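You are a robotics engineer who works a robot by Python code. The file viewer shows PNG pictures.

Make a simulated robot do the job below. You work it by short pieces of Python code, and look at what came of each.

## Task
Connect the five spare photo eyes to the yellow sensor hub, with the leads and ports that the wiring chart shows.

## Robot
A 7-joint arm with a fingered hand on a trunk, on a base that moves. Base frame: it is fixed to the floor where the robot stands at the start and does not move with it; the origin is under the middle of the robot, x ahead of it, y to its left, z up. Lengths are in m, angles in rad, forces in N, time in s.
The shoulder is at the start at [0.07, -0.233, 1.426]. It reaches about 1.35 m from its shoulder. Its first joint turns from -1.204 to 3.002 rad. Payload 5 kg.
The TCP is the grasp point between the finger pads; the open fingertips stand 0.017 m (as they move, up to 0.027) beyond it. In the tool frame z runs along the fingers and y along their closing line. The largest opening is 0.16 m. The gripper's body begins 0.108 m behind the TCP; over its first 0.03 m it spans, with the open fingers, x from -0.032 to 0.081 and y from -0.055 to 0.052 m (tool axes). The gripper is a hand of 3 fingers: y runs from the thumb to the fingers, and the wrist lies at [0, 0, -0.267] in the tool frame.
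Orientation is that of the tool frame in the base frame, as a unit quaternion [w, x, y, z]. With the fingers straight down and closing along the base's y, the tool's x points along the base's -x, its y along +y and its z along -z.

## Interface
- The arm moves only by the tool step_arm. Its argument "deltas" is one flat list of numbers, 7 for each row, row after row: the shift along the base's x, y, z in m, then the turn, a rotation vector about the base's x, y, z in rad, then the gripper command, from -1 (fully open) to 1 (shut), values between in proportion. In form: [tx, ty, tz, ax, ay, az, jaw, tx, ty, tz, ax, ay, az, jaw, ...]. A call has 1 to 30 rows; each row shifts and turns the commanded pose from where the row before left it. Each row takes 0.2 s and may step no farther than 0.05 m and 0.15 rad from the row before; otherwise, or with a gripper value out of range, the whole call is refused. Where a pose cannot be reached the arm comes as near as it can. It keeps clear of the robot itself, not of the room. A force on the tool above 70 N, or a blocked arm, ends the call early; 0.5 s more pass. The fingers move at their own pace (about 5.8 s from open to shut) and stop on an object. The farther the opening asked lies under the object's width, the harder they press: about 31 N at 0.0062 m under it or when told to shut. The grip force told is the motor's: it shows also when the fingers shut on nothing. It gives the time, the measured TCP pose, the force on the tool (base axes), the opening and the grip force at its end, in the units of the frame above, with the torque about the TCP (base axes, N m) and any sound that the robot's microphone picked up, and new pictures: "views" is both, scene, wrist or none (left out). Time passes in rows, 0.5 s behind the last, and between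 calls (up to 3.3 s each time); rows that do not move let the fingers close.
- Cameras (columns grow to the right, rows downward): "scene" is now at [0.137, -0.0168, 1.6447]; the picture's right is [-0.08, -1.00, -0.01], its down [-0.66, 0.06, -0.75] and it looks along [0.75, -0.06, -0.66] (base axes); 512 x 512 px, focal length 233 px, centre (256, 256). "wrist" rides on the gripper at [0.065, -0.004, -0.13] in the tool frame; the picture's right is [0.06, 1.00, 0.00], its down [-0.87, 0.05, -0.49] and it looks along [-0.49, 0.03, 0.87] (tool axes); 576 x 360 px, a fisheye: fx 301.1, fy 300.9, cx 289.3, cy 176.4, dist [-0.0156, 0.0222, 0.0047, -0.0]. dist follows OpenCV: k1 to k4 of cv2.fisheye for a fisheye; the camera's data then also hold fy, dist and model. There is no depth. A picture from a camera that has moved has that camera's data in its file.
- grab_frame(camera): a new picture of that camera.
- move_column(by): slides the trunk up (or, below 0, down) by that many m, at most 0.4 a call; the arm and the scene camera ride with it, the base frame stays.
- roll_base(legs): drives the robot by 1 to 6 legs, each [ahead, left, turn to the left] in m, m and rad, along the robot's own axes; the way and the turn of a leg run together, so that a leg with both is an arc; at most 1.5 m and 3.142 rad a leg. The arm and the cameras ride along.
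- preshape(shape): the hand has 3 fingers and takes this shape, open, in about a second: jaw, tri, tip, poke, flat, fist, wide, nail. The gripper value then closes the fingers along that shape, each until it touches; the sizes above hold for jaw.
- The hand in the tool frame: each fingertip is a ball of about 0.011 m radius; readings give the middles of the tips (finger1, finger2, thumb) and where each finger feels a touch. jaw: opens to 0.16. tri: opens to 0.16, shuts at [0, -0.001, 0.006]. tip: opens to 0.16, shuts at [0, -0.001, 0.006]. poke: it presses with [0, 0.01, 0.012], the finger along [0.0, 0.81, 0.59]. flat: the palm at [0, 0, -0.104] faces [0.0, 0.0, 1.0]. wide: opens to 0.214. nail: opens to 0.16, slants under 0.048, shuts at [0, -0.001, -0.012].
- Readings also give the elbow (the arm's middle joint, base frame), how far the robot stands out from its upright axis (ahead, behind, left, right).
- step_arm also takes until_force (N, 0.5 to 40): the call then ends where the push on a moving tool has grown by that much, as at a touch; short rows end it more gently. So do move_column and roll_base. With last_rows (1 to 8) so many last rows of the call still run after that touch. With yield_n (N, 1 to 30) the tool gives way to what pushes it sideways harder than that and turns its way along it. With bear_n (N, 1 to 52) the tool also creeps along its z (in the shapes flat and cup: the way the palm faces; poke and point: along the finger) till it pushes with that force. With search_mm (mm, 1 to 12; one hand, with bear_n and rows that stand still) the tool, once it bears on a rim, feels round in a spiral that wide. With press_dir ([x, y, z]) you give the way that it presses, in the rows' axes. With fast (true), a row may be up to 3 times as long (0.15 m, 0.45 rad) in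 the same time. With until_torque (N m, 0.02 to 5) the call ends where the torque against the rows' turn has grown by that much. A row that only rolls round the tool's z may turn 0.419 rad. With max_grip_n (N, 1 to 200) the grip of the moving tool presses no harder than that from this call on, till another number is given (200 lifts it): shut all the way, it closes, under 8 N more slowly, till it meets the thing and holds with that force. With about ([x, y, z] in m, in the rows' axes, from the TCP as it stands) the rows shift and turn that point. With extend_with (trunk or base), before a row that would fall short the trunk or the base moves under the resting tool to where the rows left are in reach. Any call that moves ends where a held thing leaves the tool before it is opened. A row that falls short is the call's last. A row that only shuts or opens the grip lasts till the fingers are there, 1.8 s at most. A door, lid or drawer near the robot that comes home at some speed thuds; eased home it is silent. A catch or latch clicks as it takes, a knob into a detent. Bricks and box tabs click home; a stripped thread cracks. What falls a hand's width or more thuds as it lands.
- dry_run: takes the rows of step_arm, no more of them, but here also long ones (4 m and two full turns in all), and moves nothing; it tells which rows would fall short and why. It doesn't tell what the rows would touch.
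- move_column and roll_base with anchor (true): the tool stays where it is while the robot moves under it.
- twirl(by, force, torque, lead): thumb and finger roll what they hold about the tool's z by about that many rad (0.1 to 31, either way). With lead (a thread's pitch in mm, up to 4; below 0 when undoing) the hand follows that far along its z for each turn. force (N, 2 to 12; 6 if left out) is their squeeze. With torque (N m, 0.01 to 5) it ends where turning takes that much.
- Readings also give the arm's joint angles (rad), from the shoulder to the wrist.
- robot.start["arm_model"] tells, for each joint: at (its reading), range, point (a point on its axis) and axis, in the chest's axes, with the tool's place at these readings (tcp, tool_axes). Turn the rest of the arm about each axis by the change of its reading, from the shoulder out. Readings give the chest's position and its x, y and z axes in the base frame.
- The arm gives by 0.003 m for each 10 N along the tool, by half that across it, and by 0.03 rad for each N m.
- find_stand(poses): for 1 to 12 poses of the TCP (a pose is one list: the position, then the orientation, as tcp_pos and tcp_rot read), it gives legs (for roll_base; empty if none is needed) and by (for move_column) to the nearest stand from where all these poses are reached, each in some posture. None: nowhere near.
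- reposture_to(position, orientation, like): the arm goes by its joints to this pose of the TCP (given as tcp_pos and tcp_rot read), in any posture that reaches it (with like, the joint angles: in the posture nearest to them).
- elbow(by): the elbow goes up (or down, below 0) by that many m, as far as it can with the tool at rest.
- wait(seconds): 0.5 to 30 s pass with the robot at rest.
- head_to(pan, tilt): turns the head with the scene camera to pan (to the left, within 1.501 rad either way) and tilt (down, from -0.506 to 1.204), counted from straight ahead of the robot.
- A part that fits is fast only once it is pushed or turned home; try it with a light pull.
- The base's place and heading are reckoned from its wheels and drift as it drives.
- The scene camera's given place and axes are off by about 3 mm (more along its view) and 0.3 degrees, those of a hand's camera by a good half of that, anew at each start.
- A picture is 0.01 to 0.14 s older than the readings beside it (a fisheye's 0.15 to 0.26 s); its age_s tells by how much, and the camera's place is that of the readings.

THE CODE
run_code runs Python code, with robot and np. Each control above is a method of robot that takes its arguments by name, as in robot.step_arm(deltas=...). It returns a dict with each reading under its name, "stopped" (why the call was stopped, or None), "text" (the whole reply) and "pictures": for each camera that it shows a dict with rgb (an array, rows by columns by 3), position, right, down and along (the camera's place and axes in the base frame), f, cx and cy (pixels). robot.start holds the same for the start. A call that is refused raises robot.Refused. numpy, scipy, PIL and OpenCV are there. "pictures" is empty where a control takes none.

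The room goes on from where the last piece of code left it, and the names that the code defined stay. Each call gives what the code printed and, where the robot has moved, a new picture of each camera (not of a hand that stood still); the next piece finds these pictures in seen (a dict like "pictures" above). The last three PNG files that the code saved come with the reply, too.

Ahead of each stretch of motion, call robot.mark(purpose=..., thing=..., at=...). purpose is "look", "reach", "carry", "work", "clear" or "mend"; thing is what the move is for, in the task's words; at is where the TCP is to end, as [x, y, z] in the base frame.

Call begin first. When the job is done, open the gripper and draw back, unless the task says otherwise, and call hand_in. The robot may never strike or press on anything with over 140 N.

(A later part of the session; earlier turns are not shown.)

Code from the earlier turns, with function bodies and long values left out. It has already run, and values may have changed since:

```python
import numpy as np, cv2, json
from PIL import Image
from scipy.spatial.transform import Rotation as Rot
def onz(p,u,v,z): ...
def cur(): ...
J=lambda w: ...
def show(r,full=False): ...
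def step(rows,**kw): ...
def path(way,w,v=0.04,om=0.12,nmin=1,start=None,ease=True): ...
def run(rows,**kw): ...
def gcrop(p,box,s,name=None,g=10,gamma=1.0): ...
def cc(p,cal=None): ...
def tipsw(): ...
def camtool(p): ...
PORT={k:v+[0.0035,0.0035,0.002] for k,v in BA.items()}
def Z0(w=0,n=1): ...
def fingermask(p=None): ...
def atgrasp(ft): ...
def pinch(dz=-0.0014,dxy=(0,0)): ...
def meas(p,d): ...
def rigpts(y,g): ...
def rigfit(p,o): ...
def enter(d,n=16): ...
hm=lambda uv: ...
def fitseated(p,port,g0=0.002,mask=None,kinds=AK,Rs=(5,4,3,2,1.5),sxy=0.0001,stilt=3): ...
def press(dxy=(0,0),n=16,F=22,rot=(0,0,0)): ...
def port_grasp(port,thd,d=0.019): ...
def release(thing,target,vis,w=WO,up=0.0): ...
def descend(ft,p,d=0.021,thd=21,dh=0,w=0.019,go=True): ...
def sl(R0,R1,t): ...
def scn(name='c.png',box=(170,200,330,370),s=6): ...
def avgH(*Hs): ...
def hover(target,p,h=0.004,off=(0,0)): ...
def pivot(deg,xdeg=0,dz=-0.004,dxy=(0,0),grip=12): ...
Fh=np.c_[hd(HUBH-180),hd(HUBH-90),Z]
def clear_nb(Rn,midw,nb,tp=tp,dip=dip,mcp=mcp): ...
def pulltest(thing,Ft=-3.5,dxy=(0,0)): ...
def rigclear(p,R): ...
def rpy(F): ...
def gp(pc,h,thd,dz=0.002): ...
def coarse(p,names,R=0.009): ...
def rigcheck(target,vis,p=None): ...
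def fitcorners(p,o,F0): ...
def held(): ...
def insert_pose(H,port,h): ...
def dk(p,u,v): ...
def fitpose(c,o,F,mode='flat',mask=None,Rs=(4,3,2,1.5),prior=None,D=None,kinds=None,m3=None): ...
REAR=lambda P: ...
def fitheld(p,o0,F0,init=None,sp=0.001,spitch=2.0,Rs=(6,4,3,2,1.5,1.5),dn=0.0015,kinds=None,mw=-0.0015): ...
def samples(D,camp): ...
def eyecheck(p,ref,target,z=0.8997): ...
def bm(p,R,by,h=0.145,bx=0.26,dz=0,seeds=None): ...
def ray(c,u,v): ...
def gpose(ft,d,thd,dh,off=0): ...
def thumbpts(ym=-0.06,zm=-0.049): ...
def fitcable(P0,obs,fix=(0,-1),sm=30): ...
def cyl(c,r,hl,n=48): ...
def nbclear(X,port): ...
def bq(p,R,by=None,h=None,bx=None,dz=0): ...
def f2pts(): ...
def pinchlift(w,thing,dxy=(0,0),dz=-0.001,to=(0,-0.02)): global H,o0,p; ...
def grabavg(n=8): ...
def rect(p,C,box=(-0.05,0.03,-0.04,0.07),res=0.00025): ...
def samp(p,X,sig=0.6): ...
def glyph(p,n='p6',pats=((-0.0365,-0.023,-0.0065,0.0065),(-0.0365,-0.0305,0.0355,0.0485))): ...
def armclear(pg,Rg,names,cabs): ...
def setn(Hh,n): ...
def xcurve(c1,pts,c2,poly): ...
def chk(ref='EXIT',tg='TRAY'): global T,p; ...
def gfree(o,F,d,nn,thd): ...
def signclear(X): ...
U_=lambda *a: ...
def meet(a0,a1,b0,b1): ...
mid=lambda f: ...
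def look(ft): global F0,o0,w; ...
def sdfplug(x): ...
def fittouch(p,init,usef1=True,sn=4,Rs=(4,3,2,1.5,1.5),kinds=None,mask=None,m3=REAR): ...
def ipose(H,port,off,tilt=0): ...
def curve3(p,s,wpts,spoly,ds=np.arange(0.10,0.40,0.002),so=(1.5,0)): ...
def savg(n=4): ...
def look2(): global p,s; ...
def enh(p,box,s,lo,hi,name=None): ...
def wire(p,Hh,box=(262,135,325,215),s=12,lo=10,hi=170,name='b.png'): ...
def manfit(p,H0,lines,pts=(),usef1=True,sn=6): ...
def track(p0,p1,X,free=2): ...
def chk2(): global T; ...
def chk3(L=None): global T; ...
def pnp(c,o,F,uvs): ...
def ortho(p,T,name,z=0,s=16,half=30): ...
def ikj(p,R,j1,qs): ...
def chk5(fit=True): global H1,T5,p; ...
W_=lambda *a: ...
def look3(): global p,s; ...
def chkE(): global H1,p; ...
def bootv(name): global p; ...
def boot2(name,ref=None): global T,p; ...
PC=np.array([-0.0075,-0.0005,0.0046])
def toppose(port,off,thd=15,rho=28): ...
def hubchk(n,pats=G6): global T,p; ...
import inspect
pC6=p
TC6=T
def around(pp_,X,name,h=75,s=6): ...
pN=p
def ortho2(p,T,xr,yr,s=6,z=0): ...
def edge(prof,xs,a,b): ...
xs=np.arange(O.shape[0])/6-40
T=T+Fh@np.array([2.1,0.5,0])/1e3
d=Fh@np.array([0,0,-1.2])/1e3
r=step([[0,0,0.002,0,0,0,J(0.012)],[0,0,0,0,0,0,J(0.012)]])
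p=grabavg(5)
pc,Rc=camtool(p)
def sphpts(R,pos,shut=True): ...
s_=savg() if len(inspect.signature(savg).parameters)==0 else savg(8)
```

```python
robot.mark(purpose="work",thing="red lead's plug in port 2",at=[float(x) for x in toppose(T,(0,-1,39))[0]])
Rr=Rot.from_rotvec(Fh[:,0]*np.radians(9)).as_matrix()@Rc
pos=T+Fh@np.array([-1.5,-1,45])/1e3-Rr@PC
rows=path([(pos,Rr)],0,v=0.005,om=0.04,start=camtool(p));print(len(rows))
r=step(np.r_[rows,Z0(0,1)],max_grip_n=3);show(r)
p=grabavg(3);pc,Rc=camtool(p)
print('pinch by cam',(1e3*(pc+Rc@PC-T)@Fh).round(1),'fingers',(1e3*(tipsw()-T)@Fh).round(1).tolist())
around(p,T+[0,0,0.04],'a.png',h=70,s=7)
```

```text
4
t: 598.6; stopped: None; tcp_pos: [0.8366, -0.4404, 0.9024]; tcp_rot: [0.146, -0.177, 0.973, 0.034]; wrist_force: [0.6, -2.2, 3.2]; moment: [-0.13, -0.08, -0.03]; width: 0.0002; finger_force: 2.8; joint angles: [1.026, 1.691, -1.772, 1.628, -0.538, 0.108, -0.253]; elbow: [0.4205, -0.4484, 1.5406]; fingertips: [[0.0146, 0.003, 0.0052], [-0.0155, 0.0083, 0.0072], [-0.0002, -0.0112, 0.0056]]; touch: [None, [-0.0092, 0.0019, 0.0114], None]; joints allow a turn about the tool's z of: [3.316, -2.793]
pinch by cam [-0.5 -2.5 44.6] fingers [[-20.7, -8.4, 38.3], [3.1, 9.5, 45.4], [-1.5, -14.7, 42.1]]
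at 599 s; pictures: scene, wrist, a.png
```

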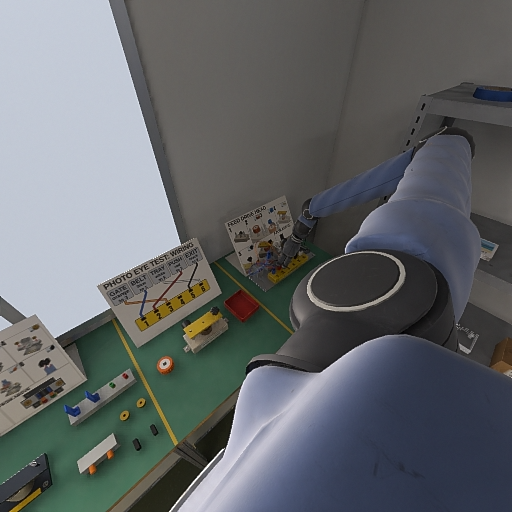

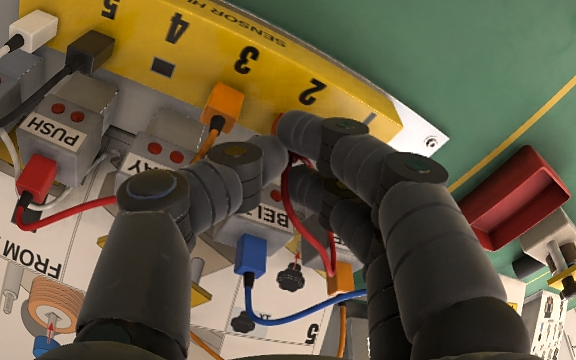

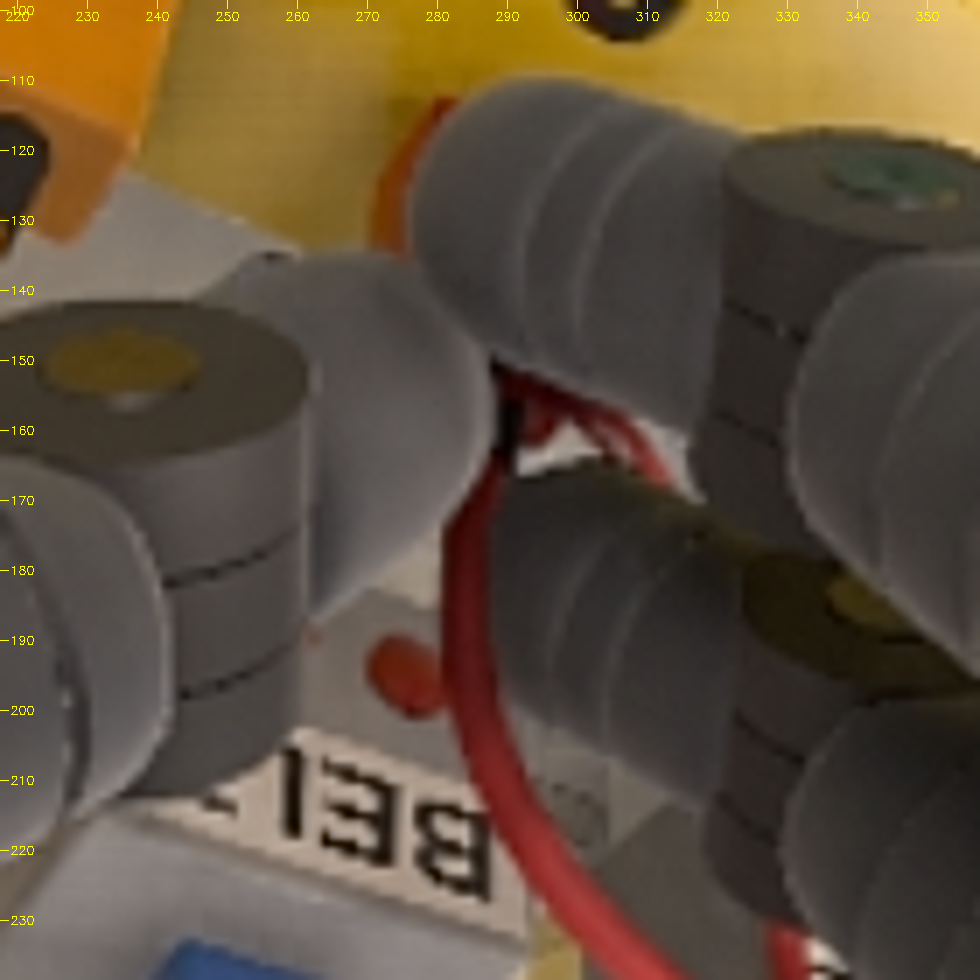

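```python
d=Fh@np.array([0,0.05,-1.2])/1e3
r=step(np.array([np.r_[d,0,0,0,J(0)]]*15),until_force=18);show(r)
p=grabavg(3);pc,Rc=camtool(p)
print('pinch by cam',(1e3*(pc+Rc@PC-T)@Fh).round(1),'fingers',(1e3*(tipsw()-T)@Fh).round(1).tolist())
around(p,T+[0,0,0.04],'a.png',h=70,s=7);ortho(p,T,'o.png',s=10)
```

```text
t: 601.1; stopped: stopped in row 10: the force on the tool changed by as much as was asked; the commanded pose now lies on the row's line, as far along as the tool got; tcp_pos: [0.8389, -0.4408, 0.9004]; tcp_rot: [0.149, -0.178, 0.972, 0.032]; wrist_force: [-1.0, -1.9, 4.0]; moment: [-0.07, -0.07, 0.0]; width: 0.0002; finger_force: 3.4; joint angles: [1.018, 1.688, -1.772, 1.625, -0.52, 0.108, -0.251]; elbow: [0.4201, -0.4476, 1.539]; fingertips: [[0.0149, 0.0025, 0.0063], [-0.0155, 0.0083, 0.0072], [0.0006, -0.0113, 0.0045]]; touch: [None, [-0.0084, 0.0017, 0.0093], None]; joints allow a turn about the tool's z of: [3.316, -2.793]; stopped in row 10: the force on the tool changed by as much as was asked; the commanded pose now lies on the row's line, as far along as the tool got
pinch by cam [ 0.4 -2.9 42.1] fingers [[-18.0, -9.1, 35.1], [5.4, 9.4, 43.4], [-0.1, -15.4, 41.0]]
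at 601 s; pictures: scene, wrist, a.png, o.png
```

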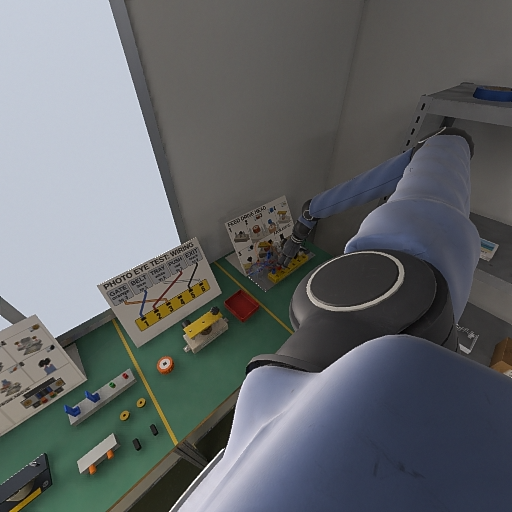

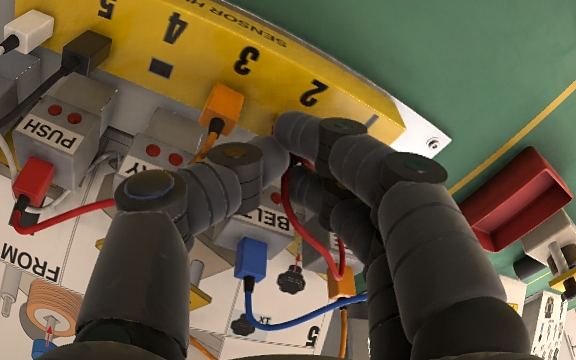

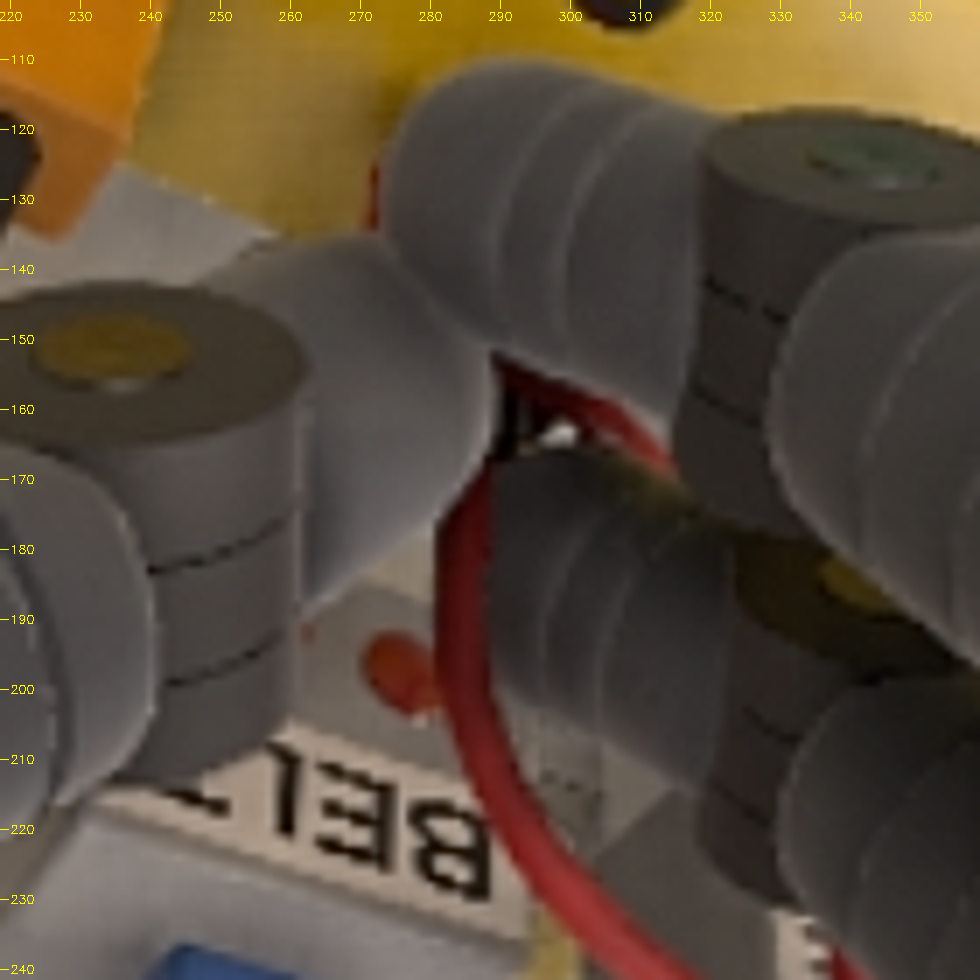

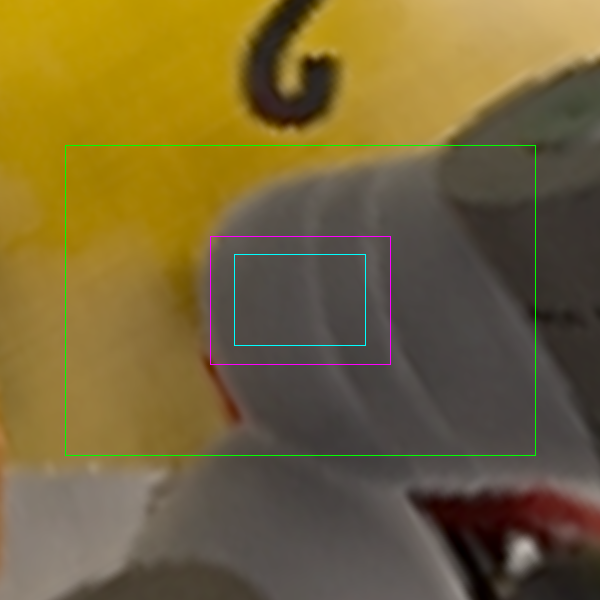

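```python
robot.mark(purpose="clear",thing="red lead's plug in port 2",at=[float(x) for x in toppose(T,(-25,0,52))[0]])
r=step([[0,0,0.002,0,0,0,J(0.012)],[0,0,0,0,0,0,J(0.012)]]);show(r)
p=grabavg(5);pc,Rc=camtool(p)
print('pinch by cam',(1e3*(pc+Rc@PC-T)@Fh).round(1),'fingers',(1e3*(tipsw()-T)@Fh).round(1).tolist())
around(p,T+[0,0,0.04],'a.png',h=70,s=7);ortho(p,T,'o.png',s=10)
```

```text
t: 602.7; stopped: None; tcp_pos: [0.8369, -0.4381, 0.8982]; tcp_rot: [0.148, -0.177, 0.972, 0.033]; wrist_force: [-0.5, 0.8, 1.7]; moment: [-0.05, 0.01, 0.01]; width: 0.0131; finger_force: 3.1; joint angles: [1.016, 1.688, -1.77, 1.628, -0.524, 0.106, -0.25]; elbow: [0.4227, -0.4492, 1.5406]; fingertips: [[0.0145, 0.0163, 0.0066], [-0.015, 0.0159, 0.006], [0.0001, -0.0175, 0.004]]; joints allow a turn about the tool's z of: [3.316, -2.793]
pinch by cam [ 0.7 -1.5 41.7] fingers [[-26.2, 6.0, 32.9], [-1.0, 18.2, 42.3], [0.7, -18.3, 39.3]]
at 603 s; pictures: scene, wrist, a.png, o.png
```

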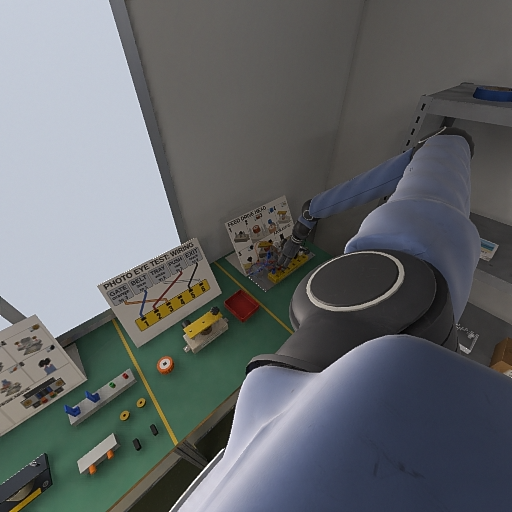

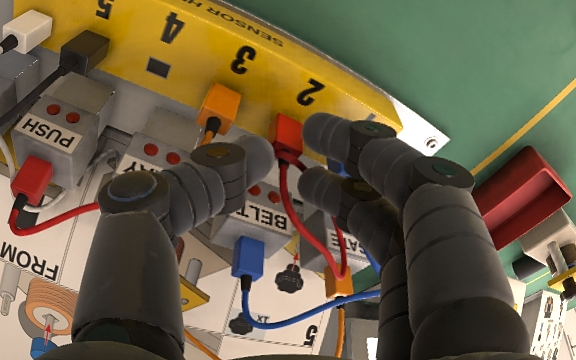

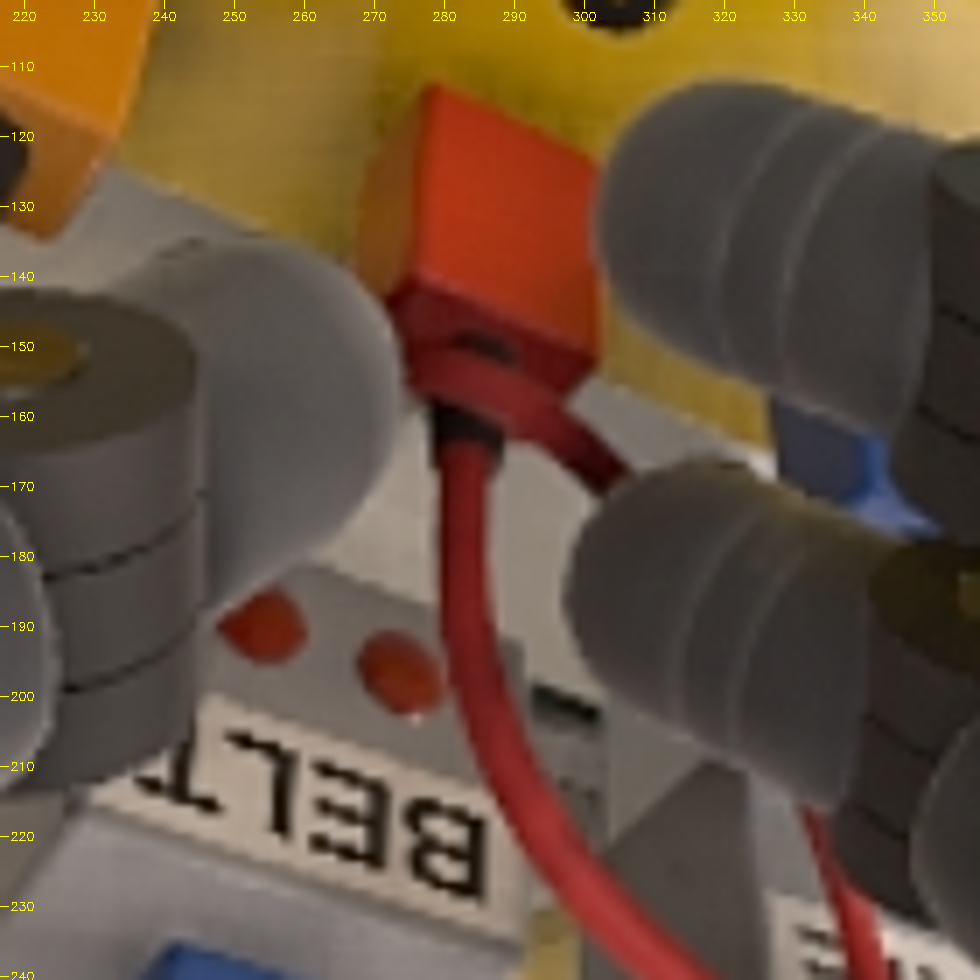

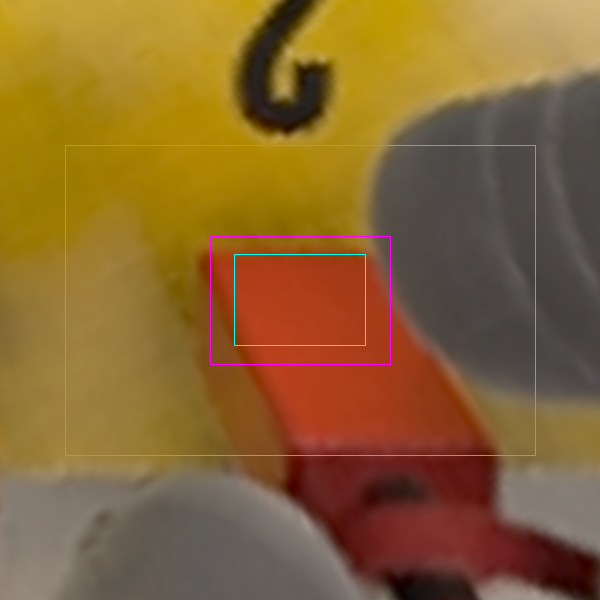

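```python
a2,Rt=toppose(T,(-62,-30,56))
robot.mark(purpose="clear",thing="red lead's plug in port 2",at=[float(x) for x in a2])
a1=T+Fh@np.array([-22,-2,56])/1e3-Rc@PC
rows=path([(a1,Rc),(a2,Rt)],0.05,v=0.011,om=0.04,start=camtool(p));rows[:3,6]=J(0.013);print(len(rows))
r=run(rows);show(r)
p=grabavg(6);pN2=p
O=ortho2(pN2,TC6,(-40,40),(-30,240),s=6)
im=(255*(np.clip(O,0,255)/255)**0.7).astype(np.uint8).copy()
Image.fromarray(im).save('o.png')
def gaps():
  for n,k in (('p6',0),('p5',1),('p3',3),('p2',4),('p1',5)):
    j=int((30+42*k)*6)
    prof=O[:,j-20:j+20].mean(1);chrom=prof/prof.sum(1,keepdims=True)
    dg=O[:,j-25:j+25,0].min(1)[:,None];d_=edge(dg,xs,-18,-12.5)
    e=edge(prof,xs,d_+8.5,d_+15.5);e2=edge(chrom,xs,d_+8,d_+16.5)
    print(n,'edge',round(e,2),round(e2,2),'digit',round(d_,2),'diff',round(e-d_,2),round(e2-d_,2))
gaps()
Image.fromarray(np.clip(p['rgb'],0,255).astype(np.uint8)).resize((1440,900),Image.LANCZOS).save('w.png')
```

```text
8
t: 604.8; stopped: None; tcp_pos: [0.7705, -0.4616, 0.913]; tcp_rot: [0.123, -0.187, 0.974, -0.036]; wrist_force: [-0.1, -0.1, -0.7]; moment: [-0.02, -0.01, 0.01]; width: 0.0498; finger_force: 0.0; joint angles: [0.967, 1.782, -1.761, 1.758, -0.525, -0.072, -0.283]; elbow: [0.3779, -0.4458, 1.5711]; fingertips: [[0.0146, 0.0352, 0.0062], [-0.0142, 0.0353, 0.0054], [-0.0002, -0.0369, 0.0048]]; joints allow a turn about the tool's z of: [3.316, -2.793]
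p6 edge -3.15 -3.56 digit -14.47 diff 11.33 10.91
p5 edge -3.96 -2.37 digit -14.93 diff 10.96 12.56
p3 edge -3.77 -4.49 digit -15.53 diff 11.76 11.04
p2 edge -4.43 -4.28 digit -16.12 diff 11.69 11.84
p1 edge -4.61 -4.66 digit -15.57 diff 10.97 10.92
at 605 s; pictures: scene, wrist, o.png, w.png
```

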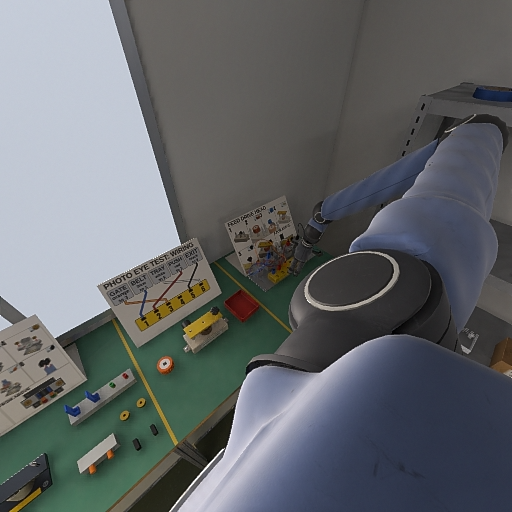

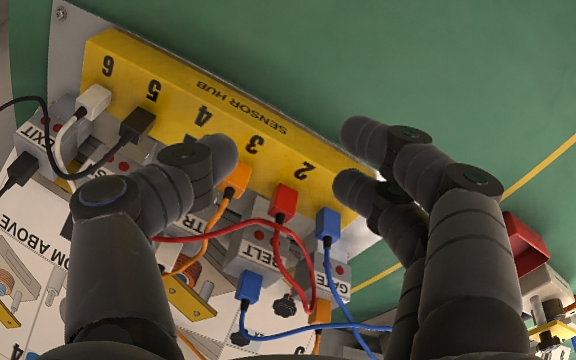

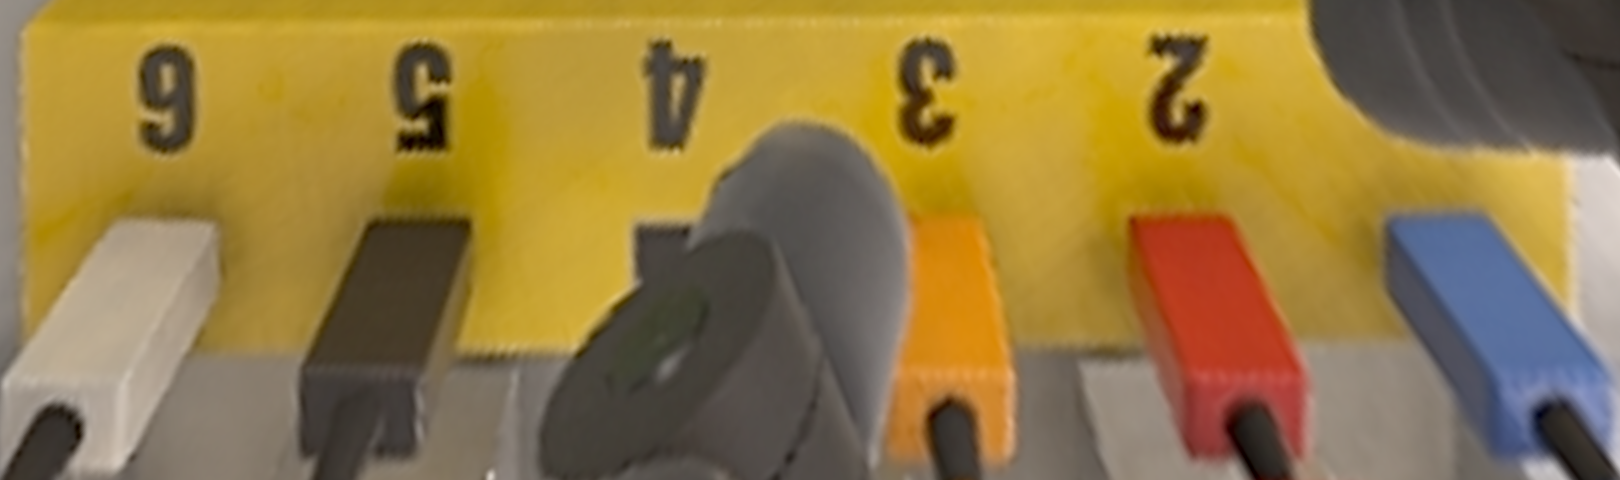

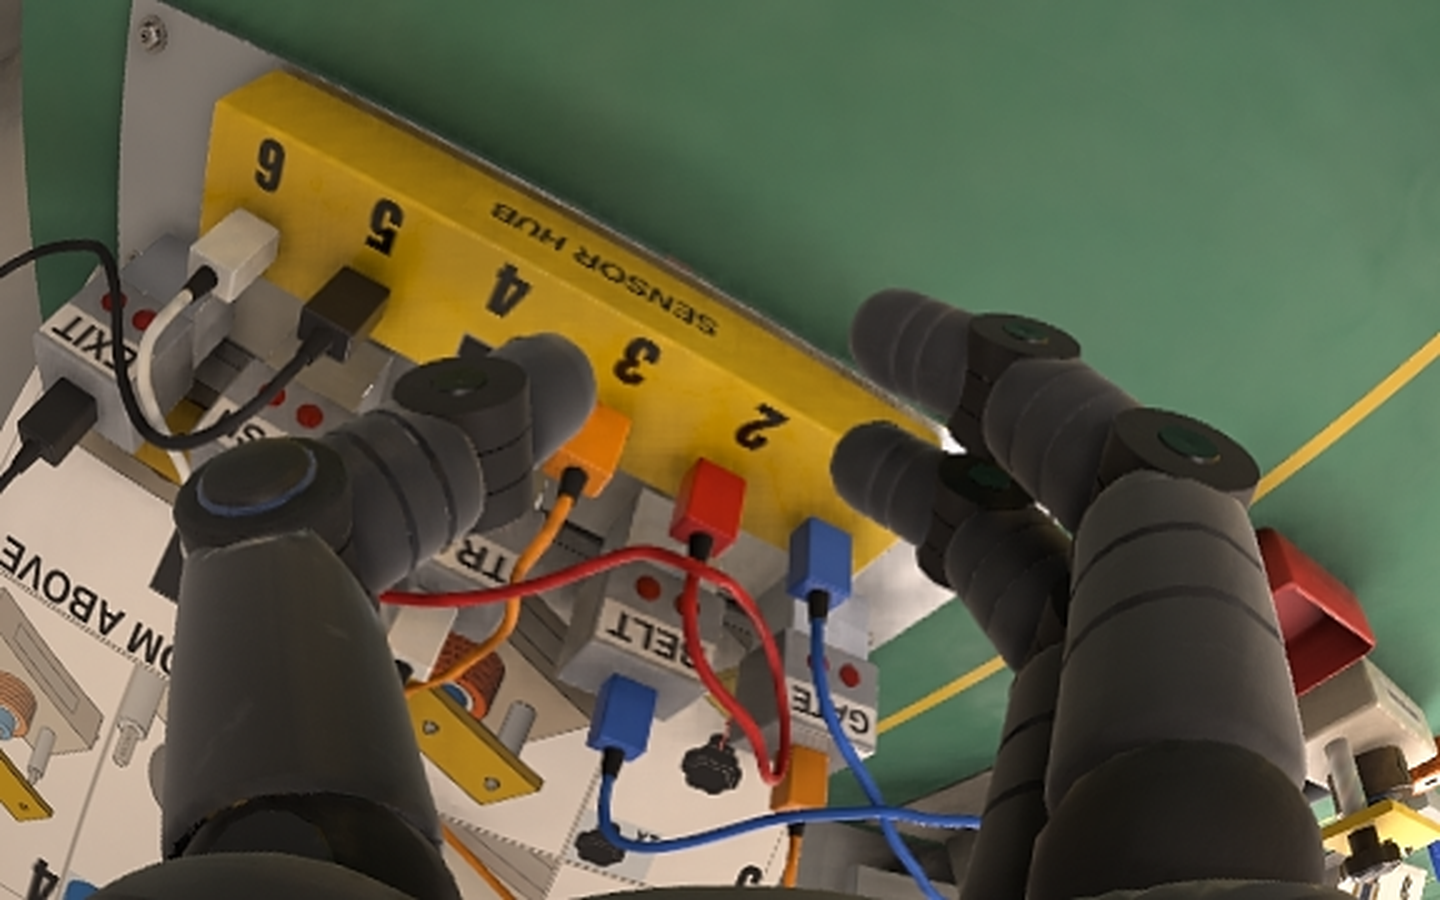

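```python
TT=PORT['TRAY']+np.array([0.0005,0.002,0.0])
a2,Rt=toppose(TT,(-42,0,62));a1,_=toppose(TT,(-100,22,52))
robot.mark(purpose="reach",thing="white lead's plug on TRAY",at=[float(x) for x in toppose(TT,(0,0,45))[0]])
rows=path([(a1,Rt),(a2,Rt)],0.014,v=0.016,start=camtool(p));print(len(rows))
r=run(rows);show(r)
p=grabavg(6);pT1=p;T=TT;pc,Rc=camtool(p)
print('pinch by cam',(1e3*(pc+Rc@PC-T)@Fh).round(1),'fingers',(1e3*(tipsw()-T)@Fh).round(1).tolist())
around(p,T+[0,0,0.03],'a.png',h=80,s=6);ortho(p,T,'o.png',s=14)
Image.fromarray(np.clip(p['rgb'],0,255).astype(np.uint8)).resize((1440,900),Image.LANCZOS).save('w.png')
```

```text
8
t: 606.8; stopped: None; tcp_pos: [0.8585, -0.5039, 0.964]; tcp_rot: [0.124, -0.188, 0.974, -0.037]; wrist_force: [0.6, -0.4, 0.4]; moment: [-0.02, 0.02, -0.01]; width: 0.0161; finger_force: 0.1; joint angles: [1.028, 1.721, -1.623, 1.6, -0.723, 0.014, -0.326]; elbow: [0.4104, -0.4506, 1.5527]; fingertips: [[0.0152, 0.0174, 0.0066], [-0.0148, 0.018, 0.0058], [-0.0004, -0.0188, 0.003]]; joints allow a turn about the tool's z of: [3.316, -2.618]
pinch by cam [-40.8   0.1  62.4] fingers [[-67.7, 4.9, 53.4], [-42.6, 19.6, 61.0], [-38.8, -19.7, 64.8]]
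at 607 s; pictures: scene, wrist, a.png, o.png, w.png
```

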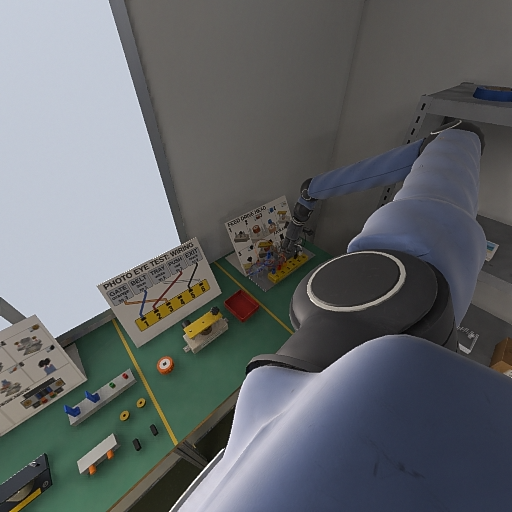

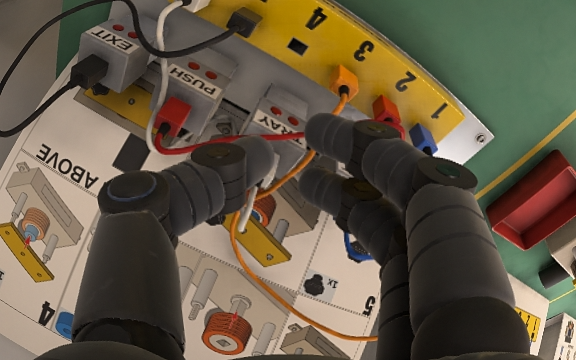

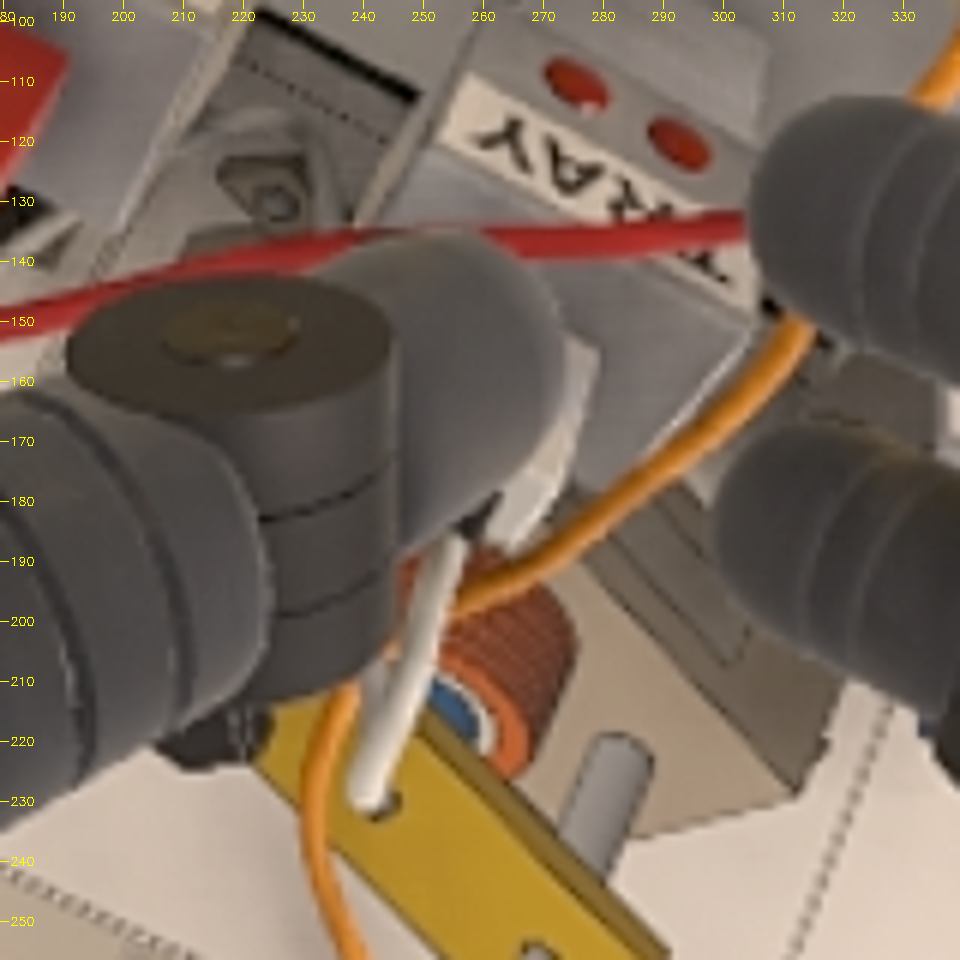

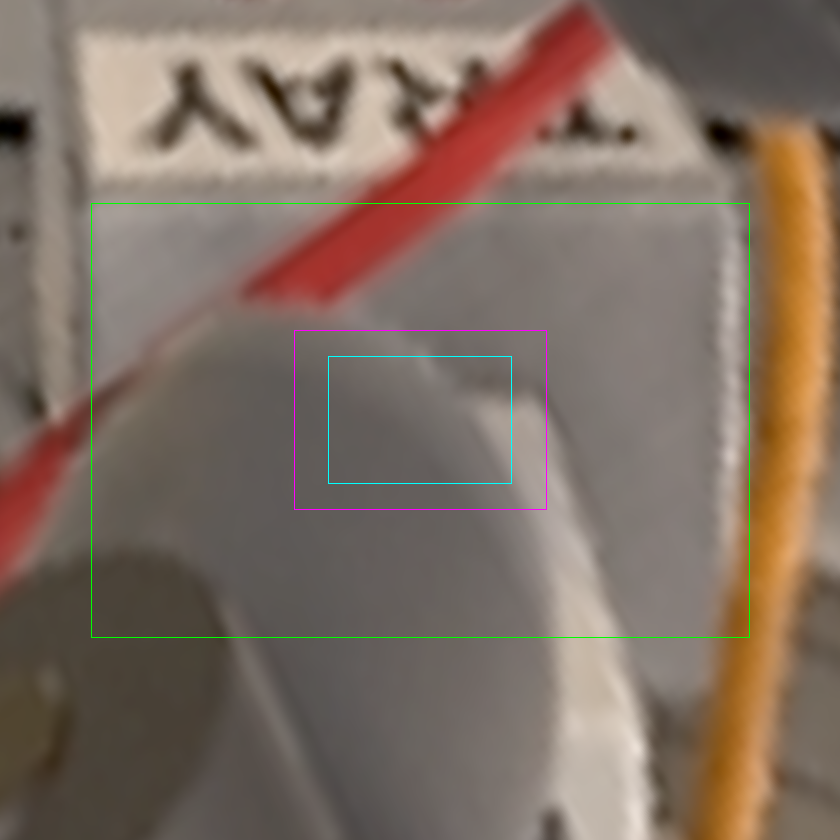

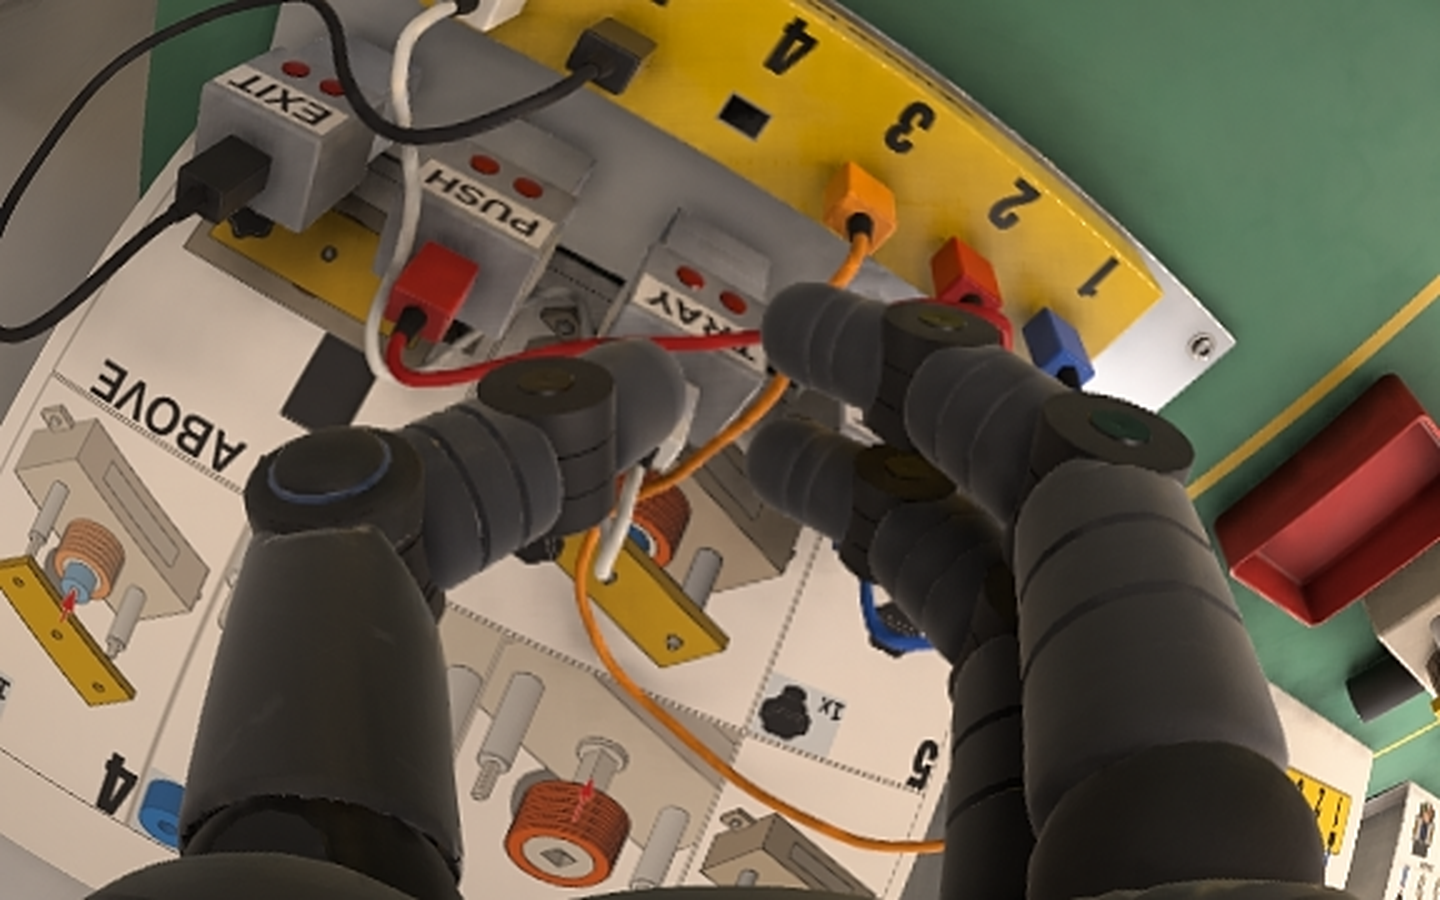

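```python
Oe=ortho2(p,TT,(-32,35),(-185,35),s=7)
Image.fromarray((255*(np.clip(Oe,0,255)/255)**0.7).astype(np.uint8)).save('o.png')
Oe2=ortho2(pN2,TT,(-32,60),(-185,185),s=4.5)
Oe3=ortho2(pN,TT,(-32,60),(-185,185),s=4.5)
Oe4=ortho2(pC6,TT,(-32,60),(-185,185),s=4.5)
Image.fromarray((255*(np.clip(np.concatenate([Oe2,Oe3,Oe4]),0,255)/255)**0.7).astype(np.uint8)).save('o2.png')
```

```text
at 607 s; pictures: o.png, o2.png
```

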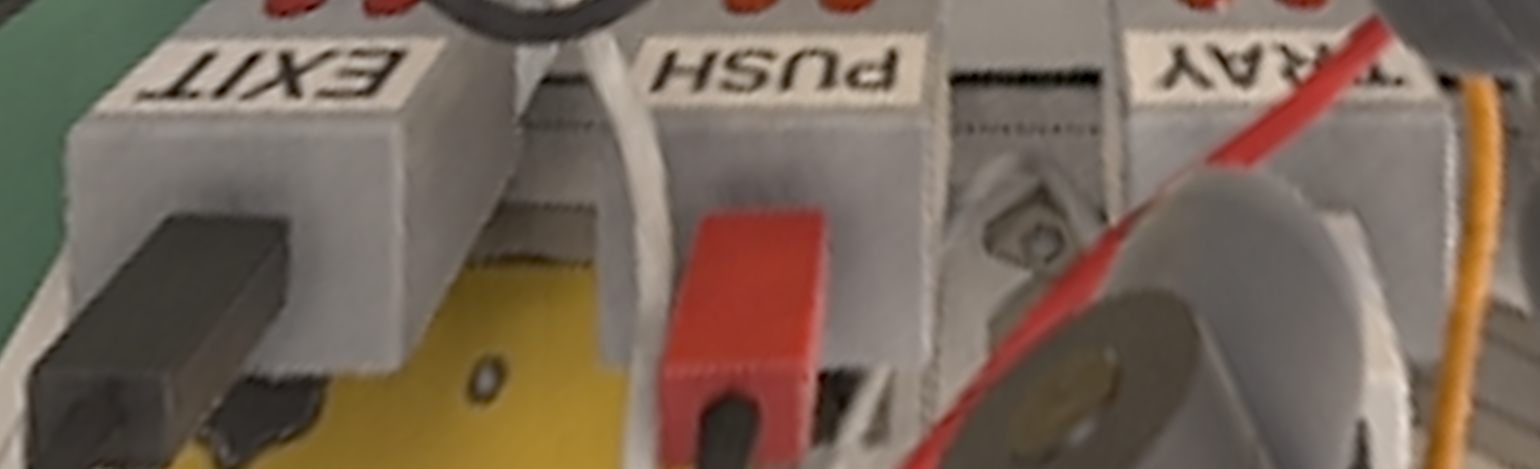

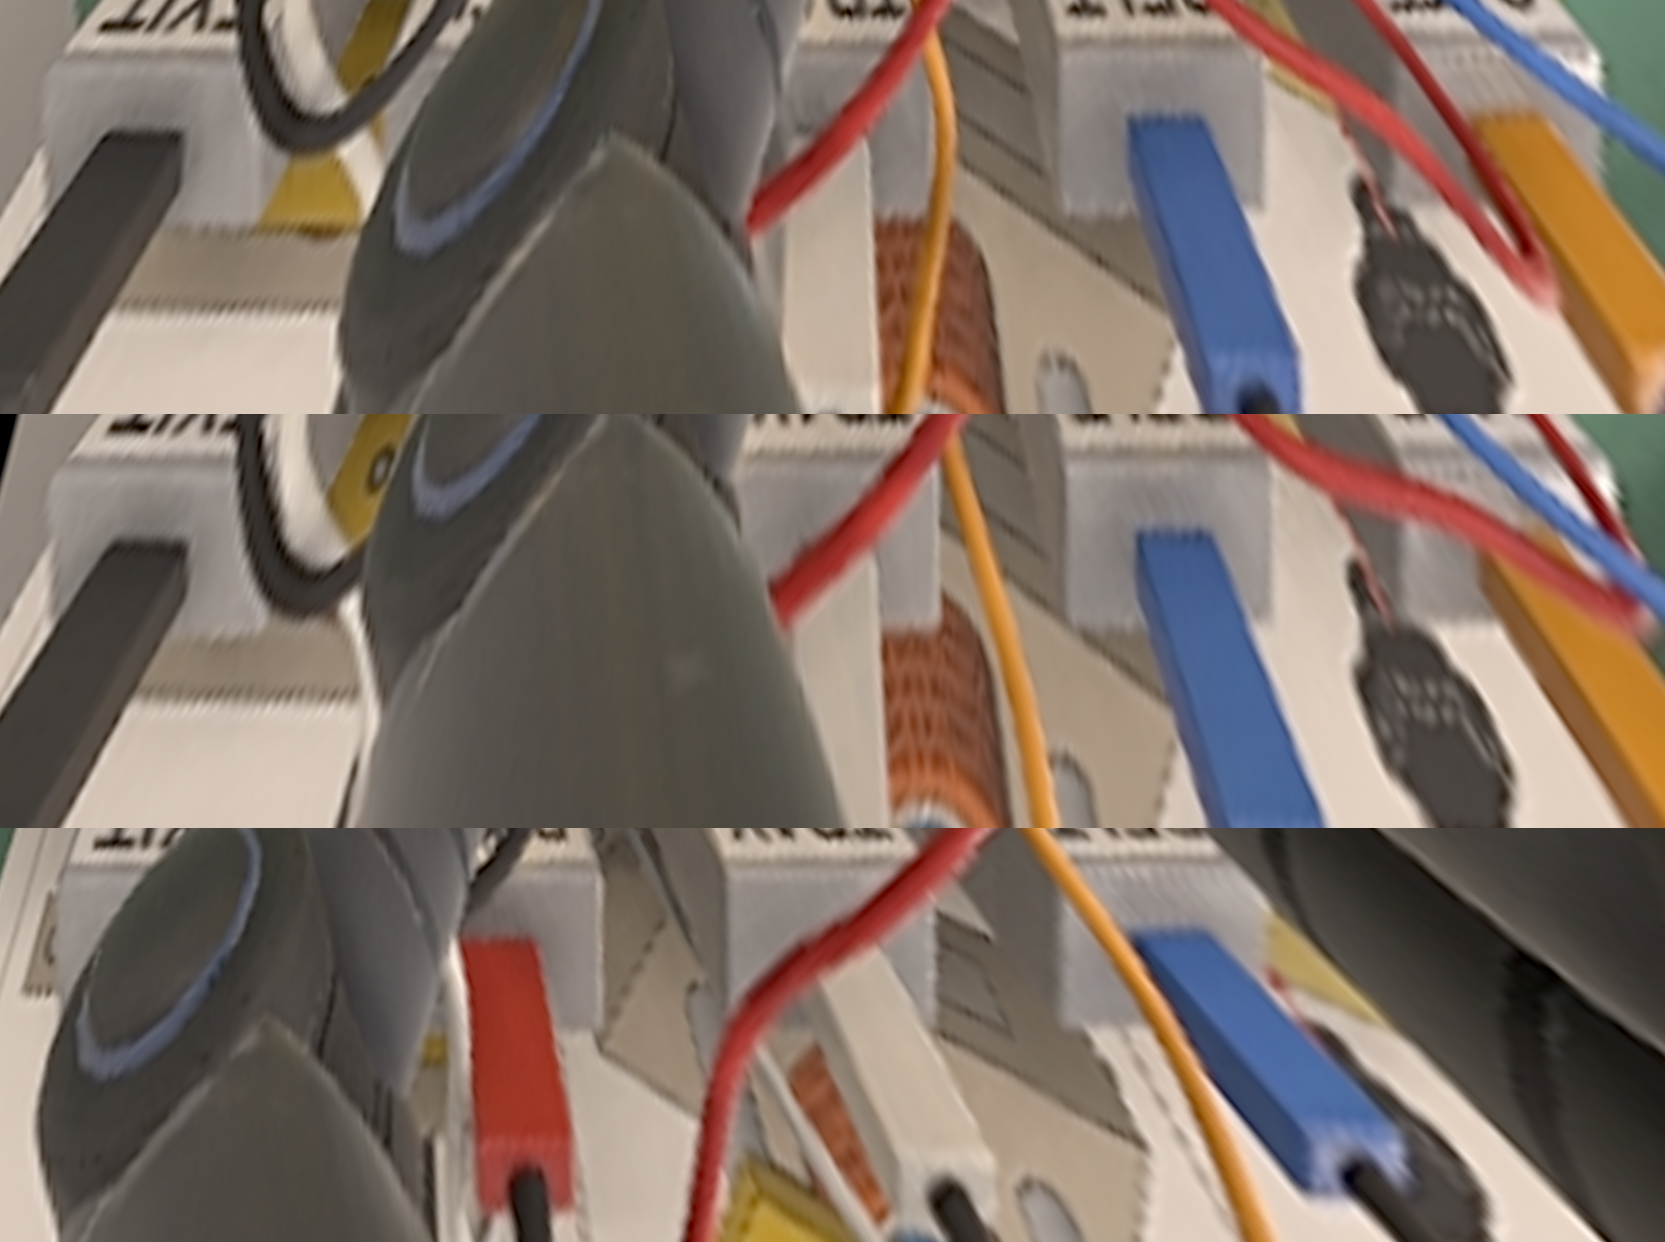

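```python
T=TT+Fh@np.array([2.8,-0.4,0])/1e3
X=onz(cc(pT1),256,186,T[2]+0.0375);print('boot top',(1e3*(X-T)@Fh).round(1))
Rr=Rot.from_rotvec(Fh[:,0]*np.radians(3)).as_matrix()@Rc
W_=lambda off,R:T+Fh@np.array(off)/1e3-R@PC
r=run(path([(W_((-20,-0.5,54),Rr),Rr),(W_((-2.5,-0.5,46.5),Rr),Rr)],0.012,v=0.007,start=camtool(p)),until_force=6);show(r)
p=grabavg(5);pT2=p;pc,Rc=camtool(p)
print('pinch by cam',(1e3*(pc+Rc@PC-T)@Fh).round(1),'fingers',(1e3*(tipsw()-T)@Fh).round(1).tolist())
around(p,T+[0,0,0.04],'a.png',h=70,s=7);ortho(p,T,'o.png',s=10)
```

```text
boot top [-1.1 -0.7 37.5]
t: 609.7; stopped: None; tcp_pos: [0.8994, -0.5076, 0.948]; tcp_rot: [0.132, -0.184, 0.974, -0.014]; wrist_force: [-0.5, -0.4, 0.2]; moment: [0.02, 0.02, 0.0]; width: 0.0132; finger_force: 0.0; joint angles: [1.023, 1.644, -1.607, 1.482, -0.724, 0.096, -0.337]; elbow: [0.4451, -0.4436, 1.5322]; fingertips: [[0.015, 0.0161, 0.0064], [-0.0152, 0.0172, 0.006], [-0.0007, -0.0179, 0.0045]]; joints allow a turn about the tool's z of: [3.316, -2.618]
pinch by cam [-2.6  2.4 46.5] fingers [[-28.7, 5.6, 38.2], [-3.6, 20.4, 46.1], [-0.4, -17.4, 46.5]]
at 610 s; pictures: scene, wrist, a.png, o.png
```

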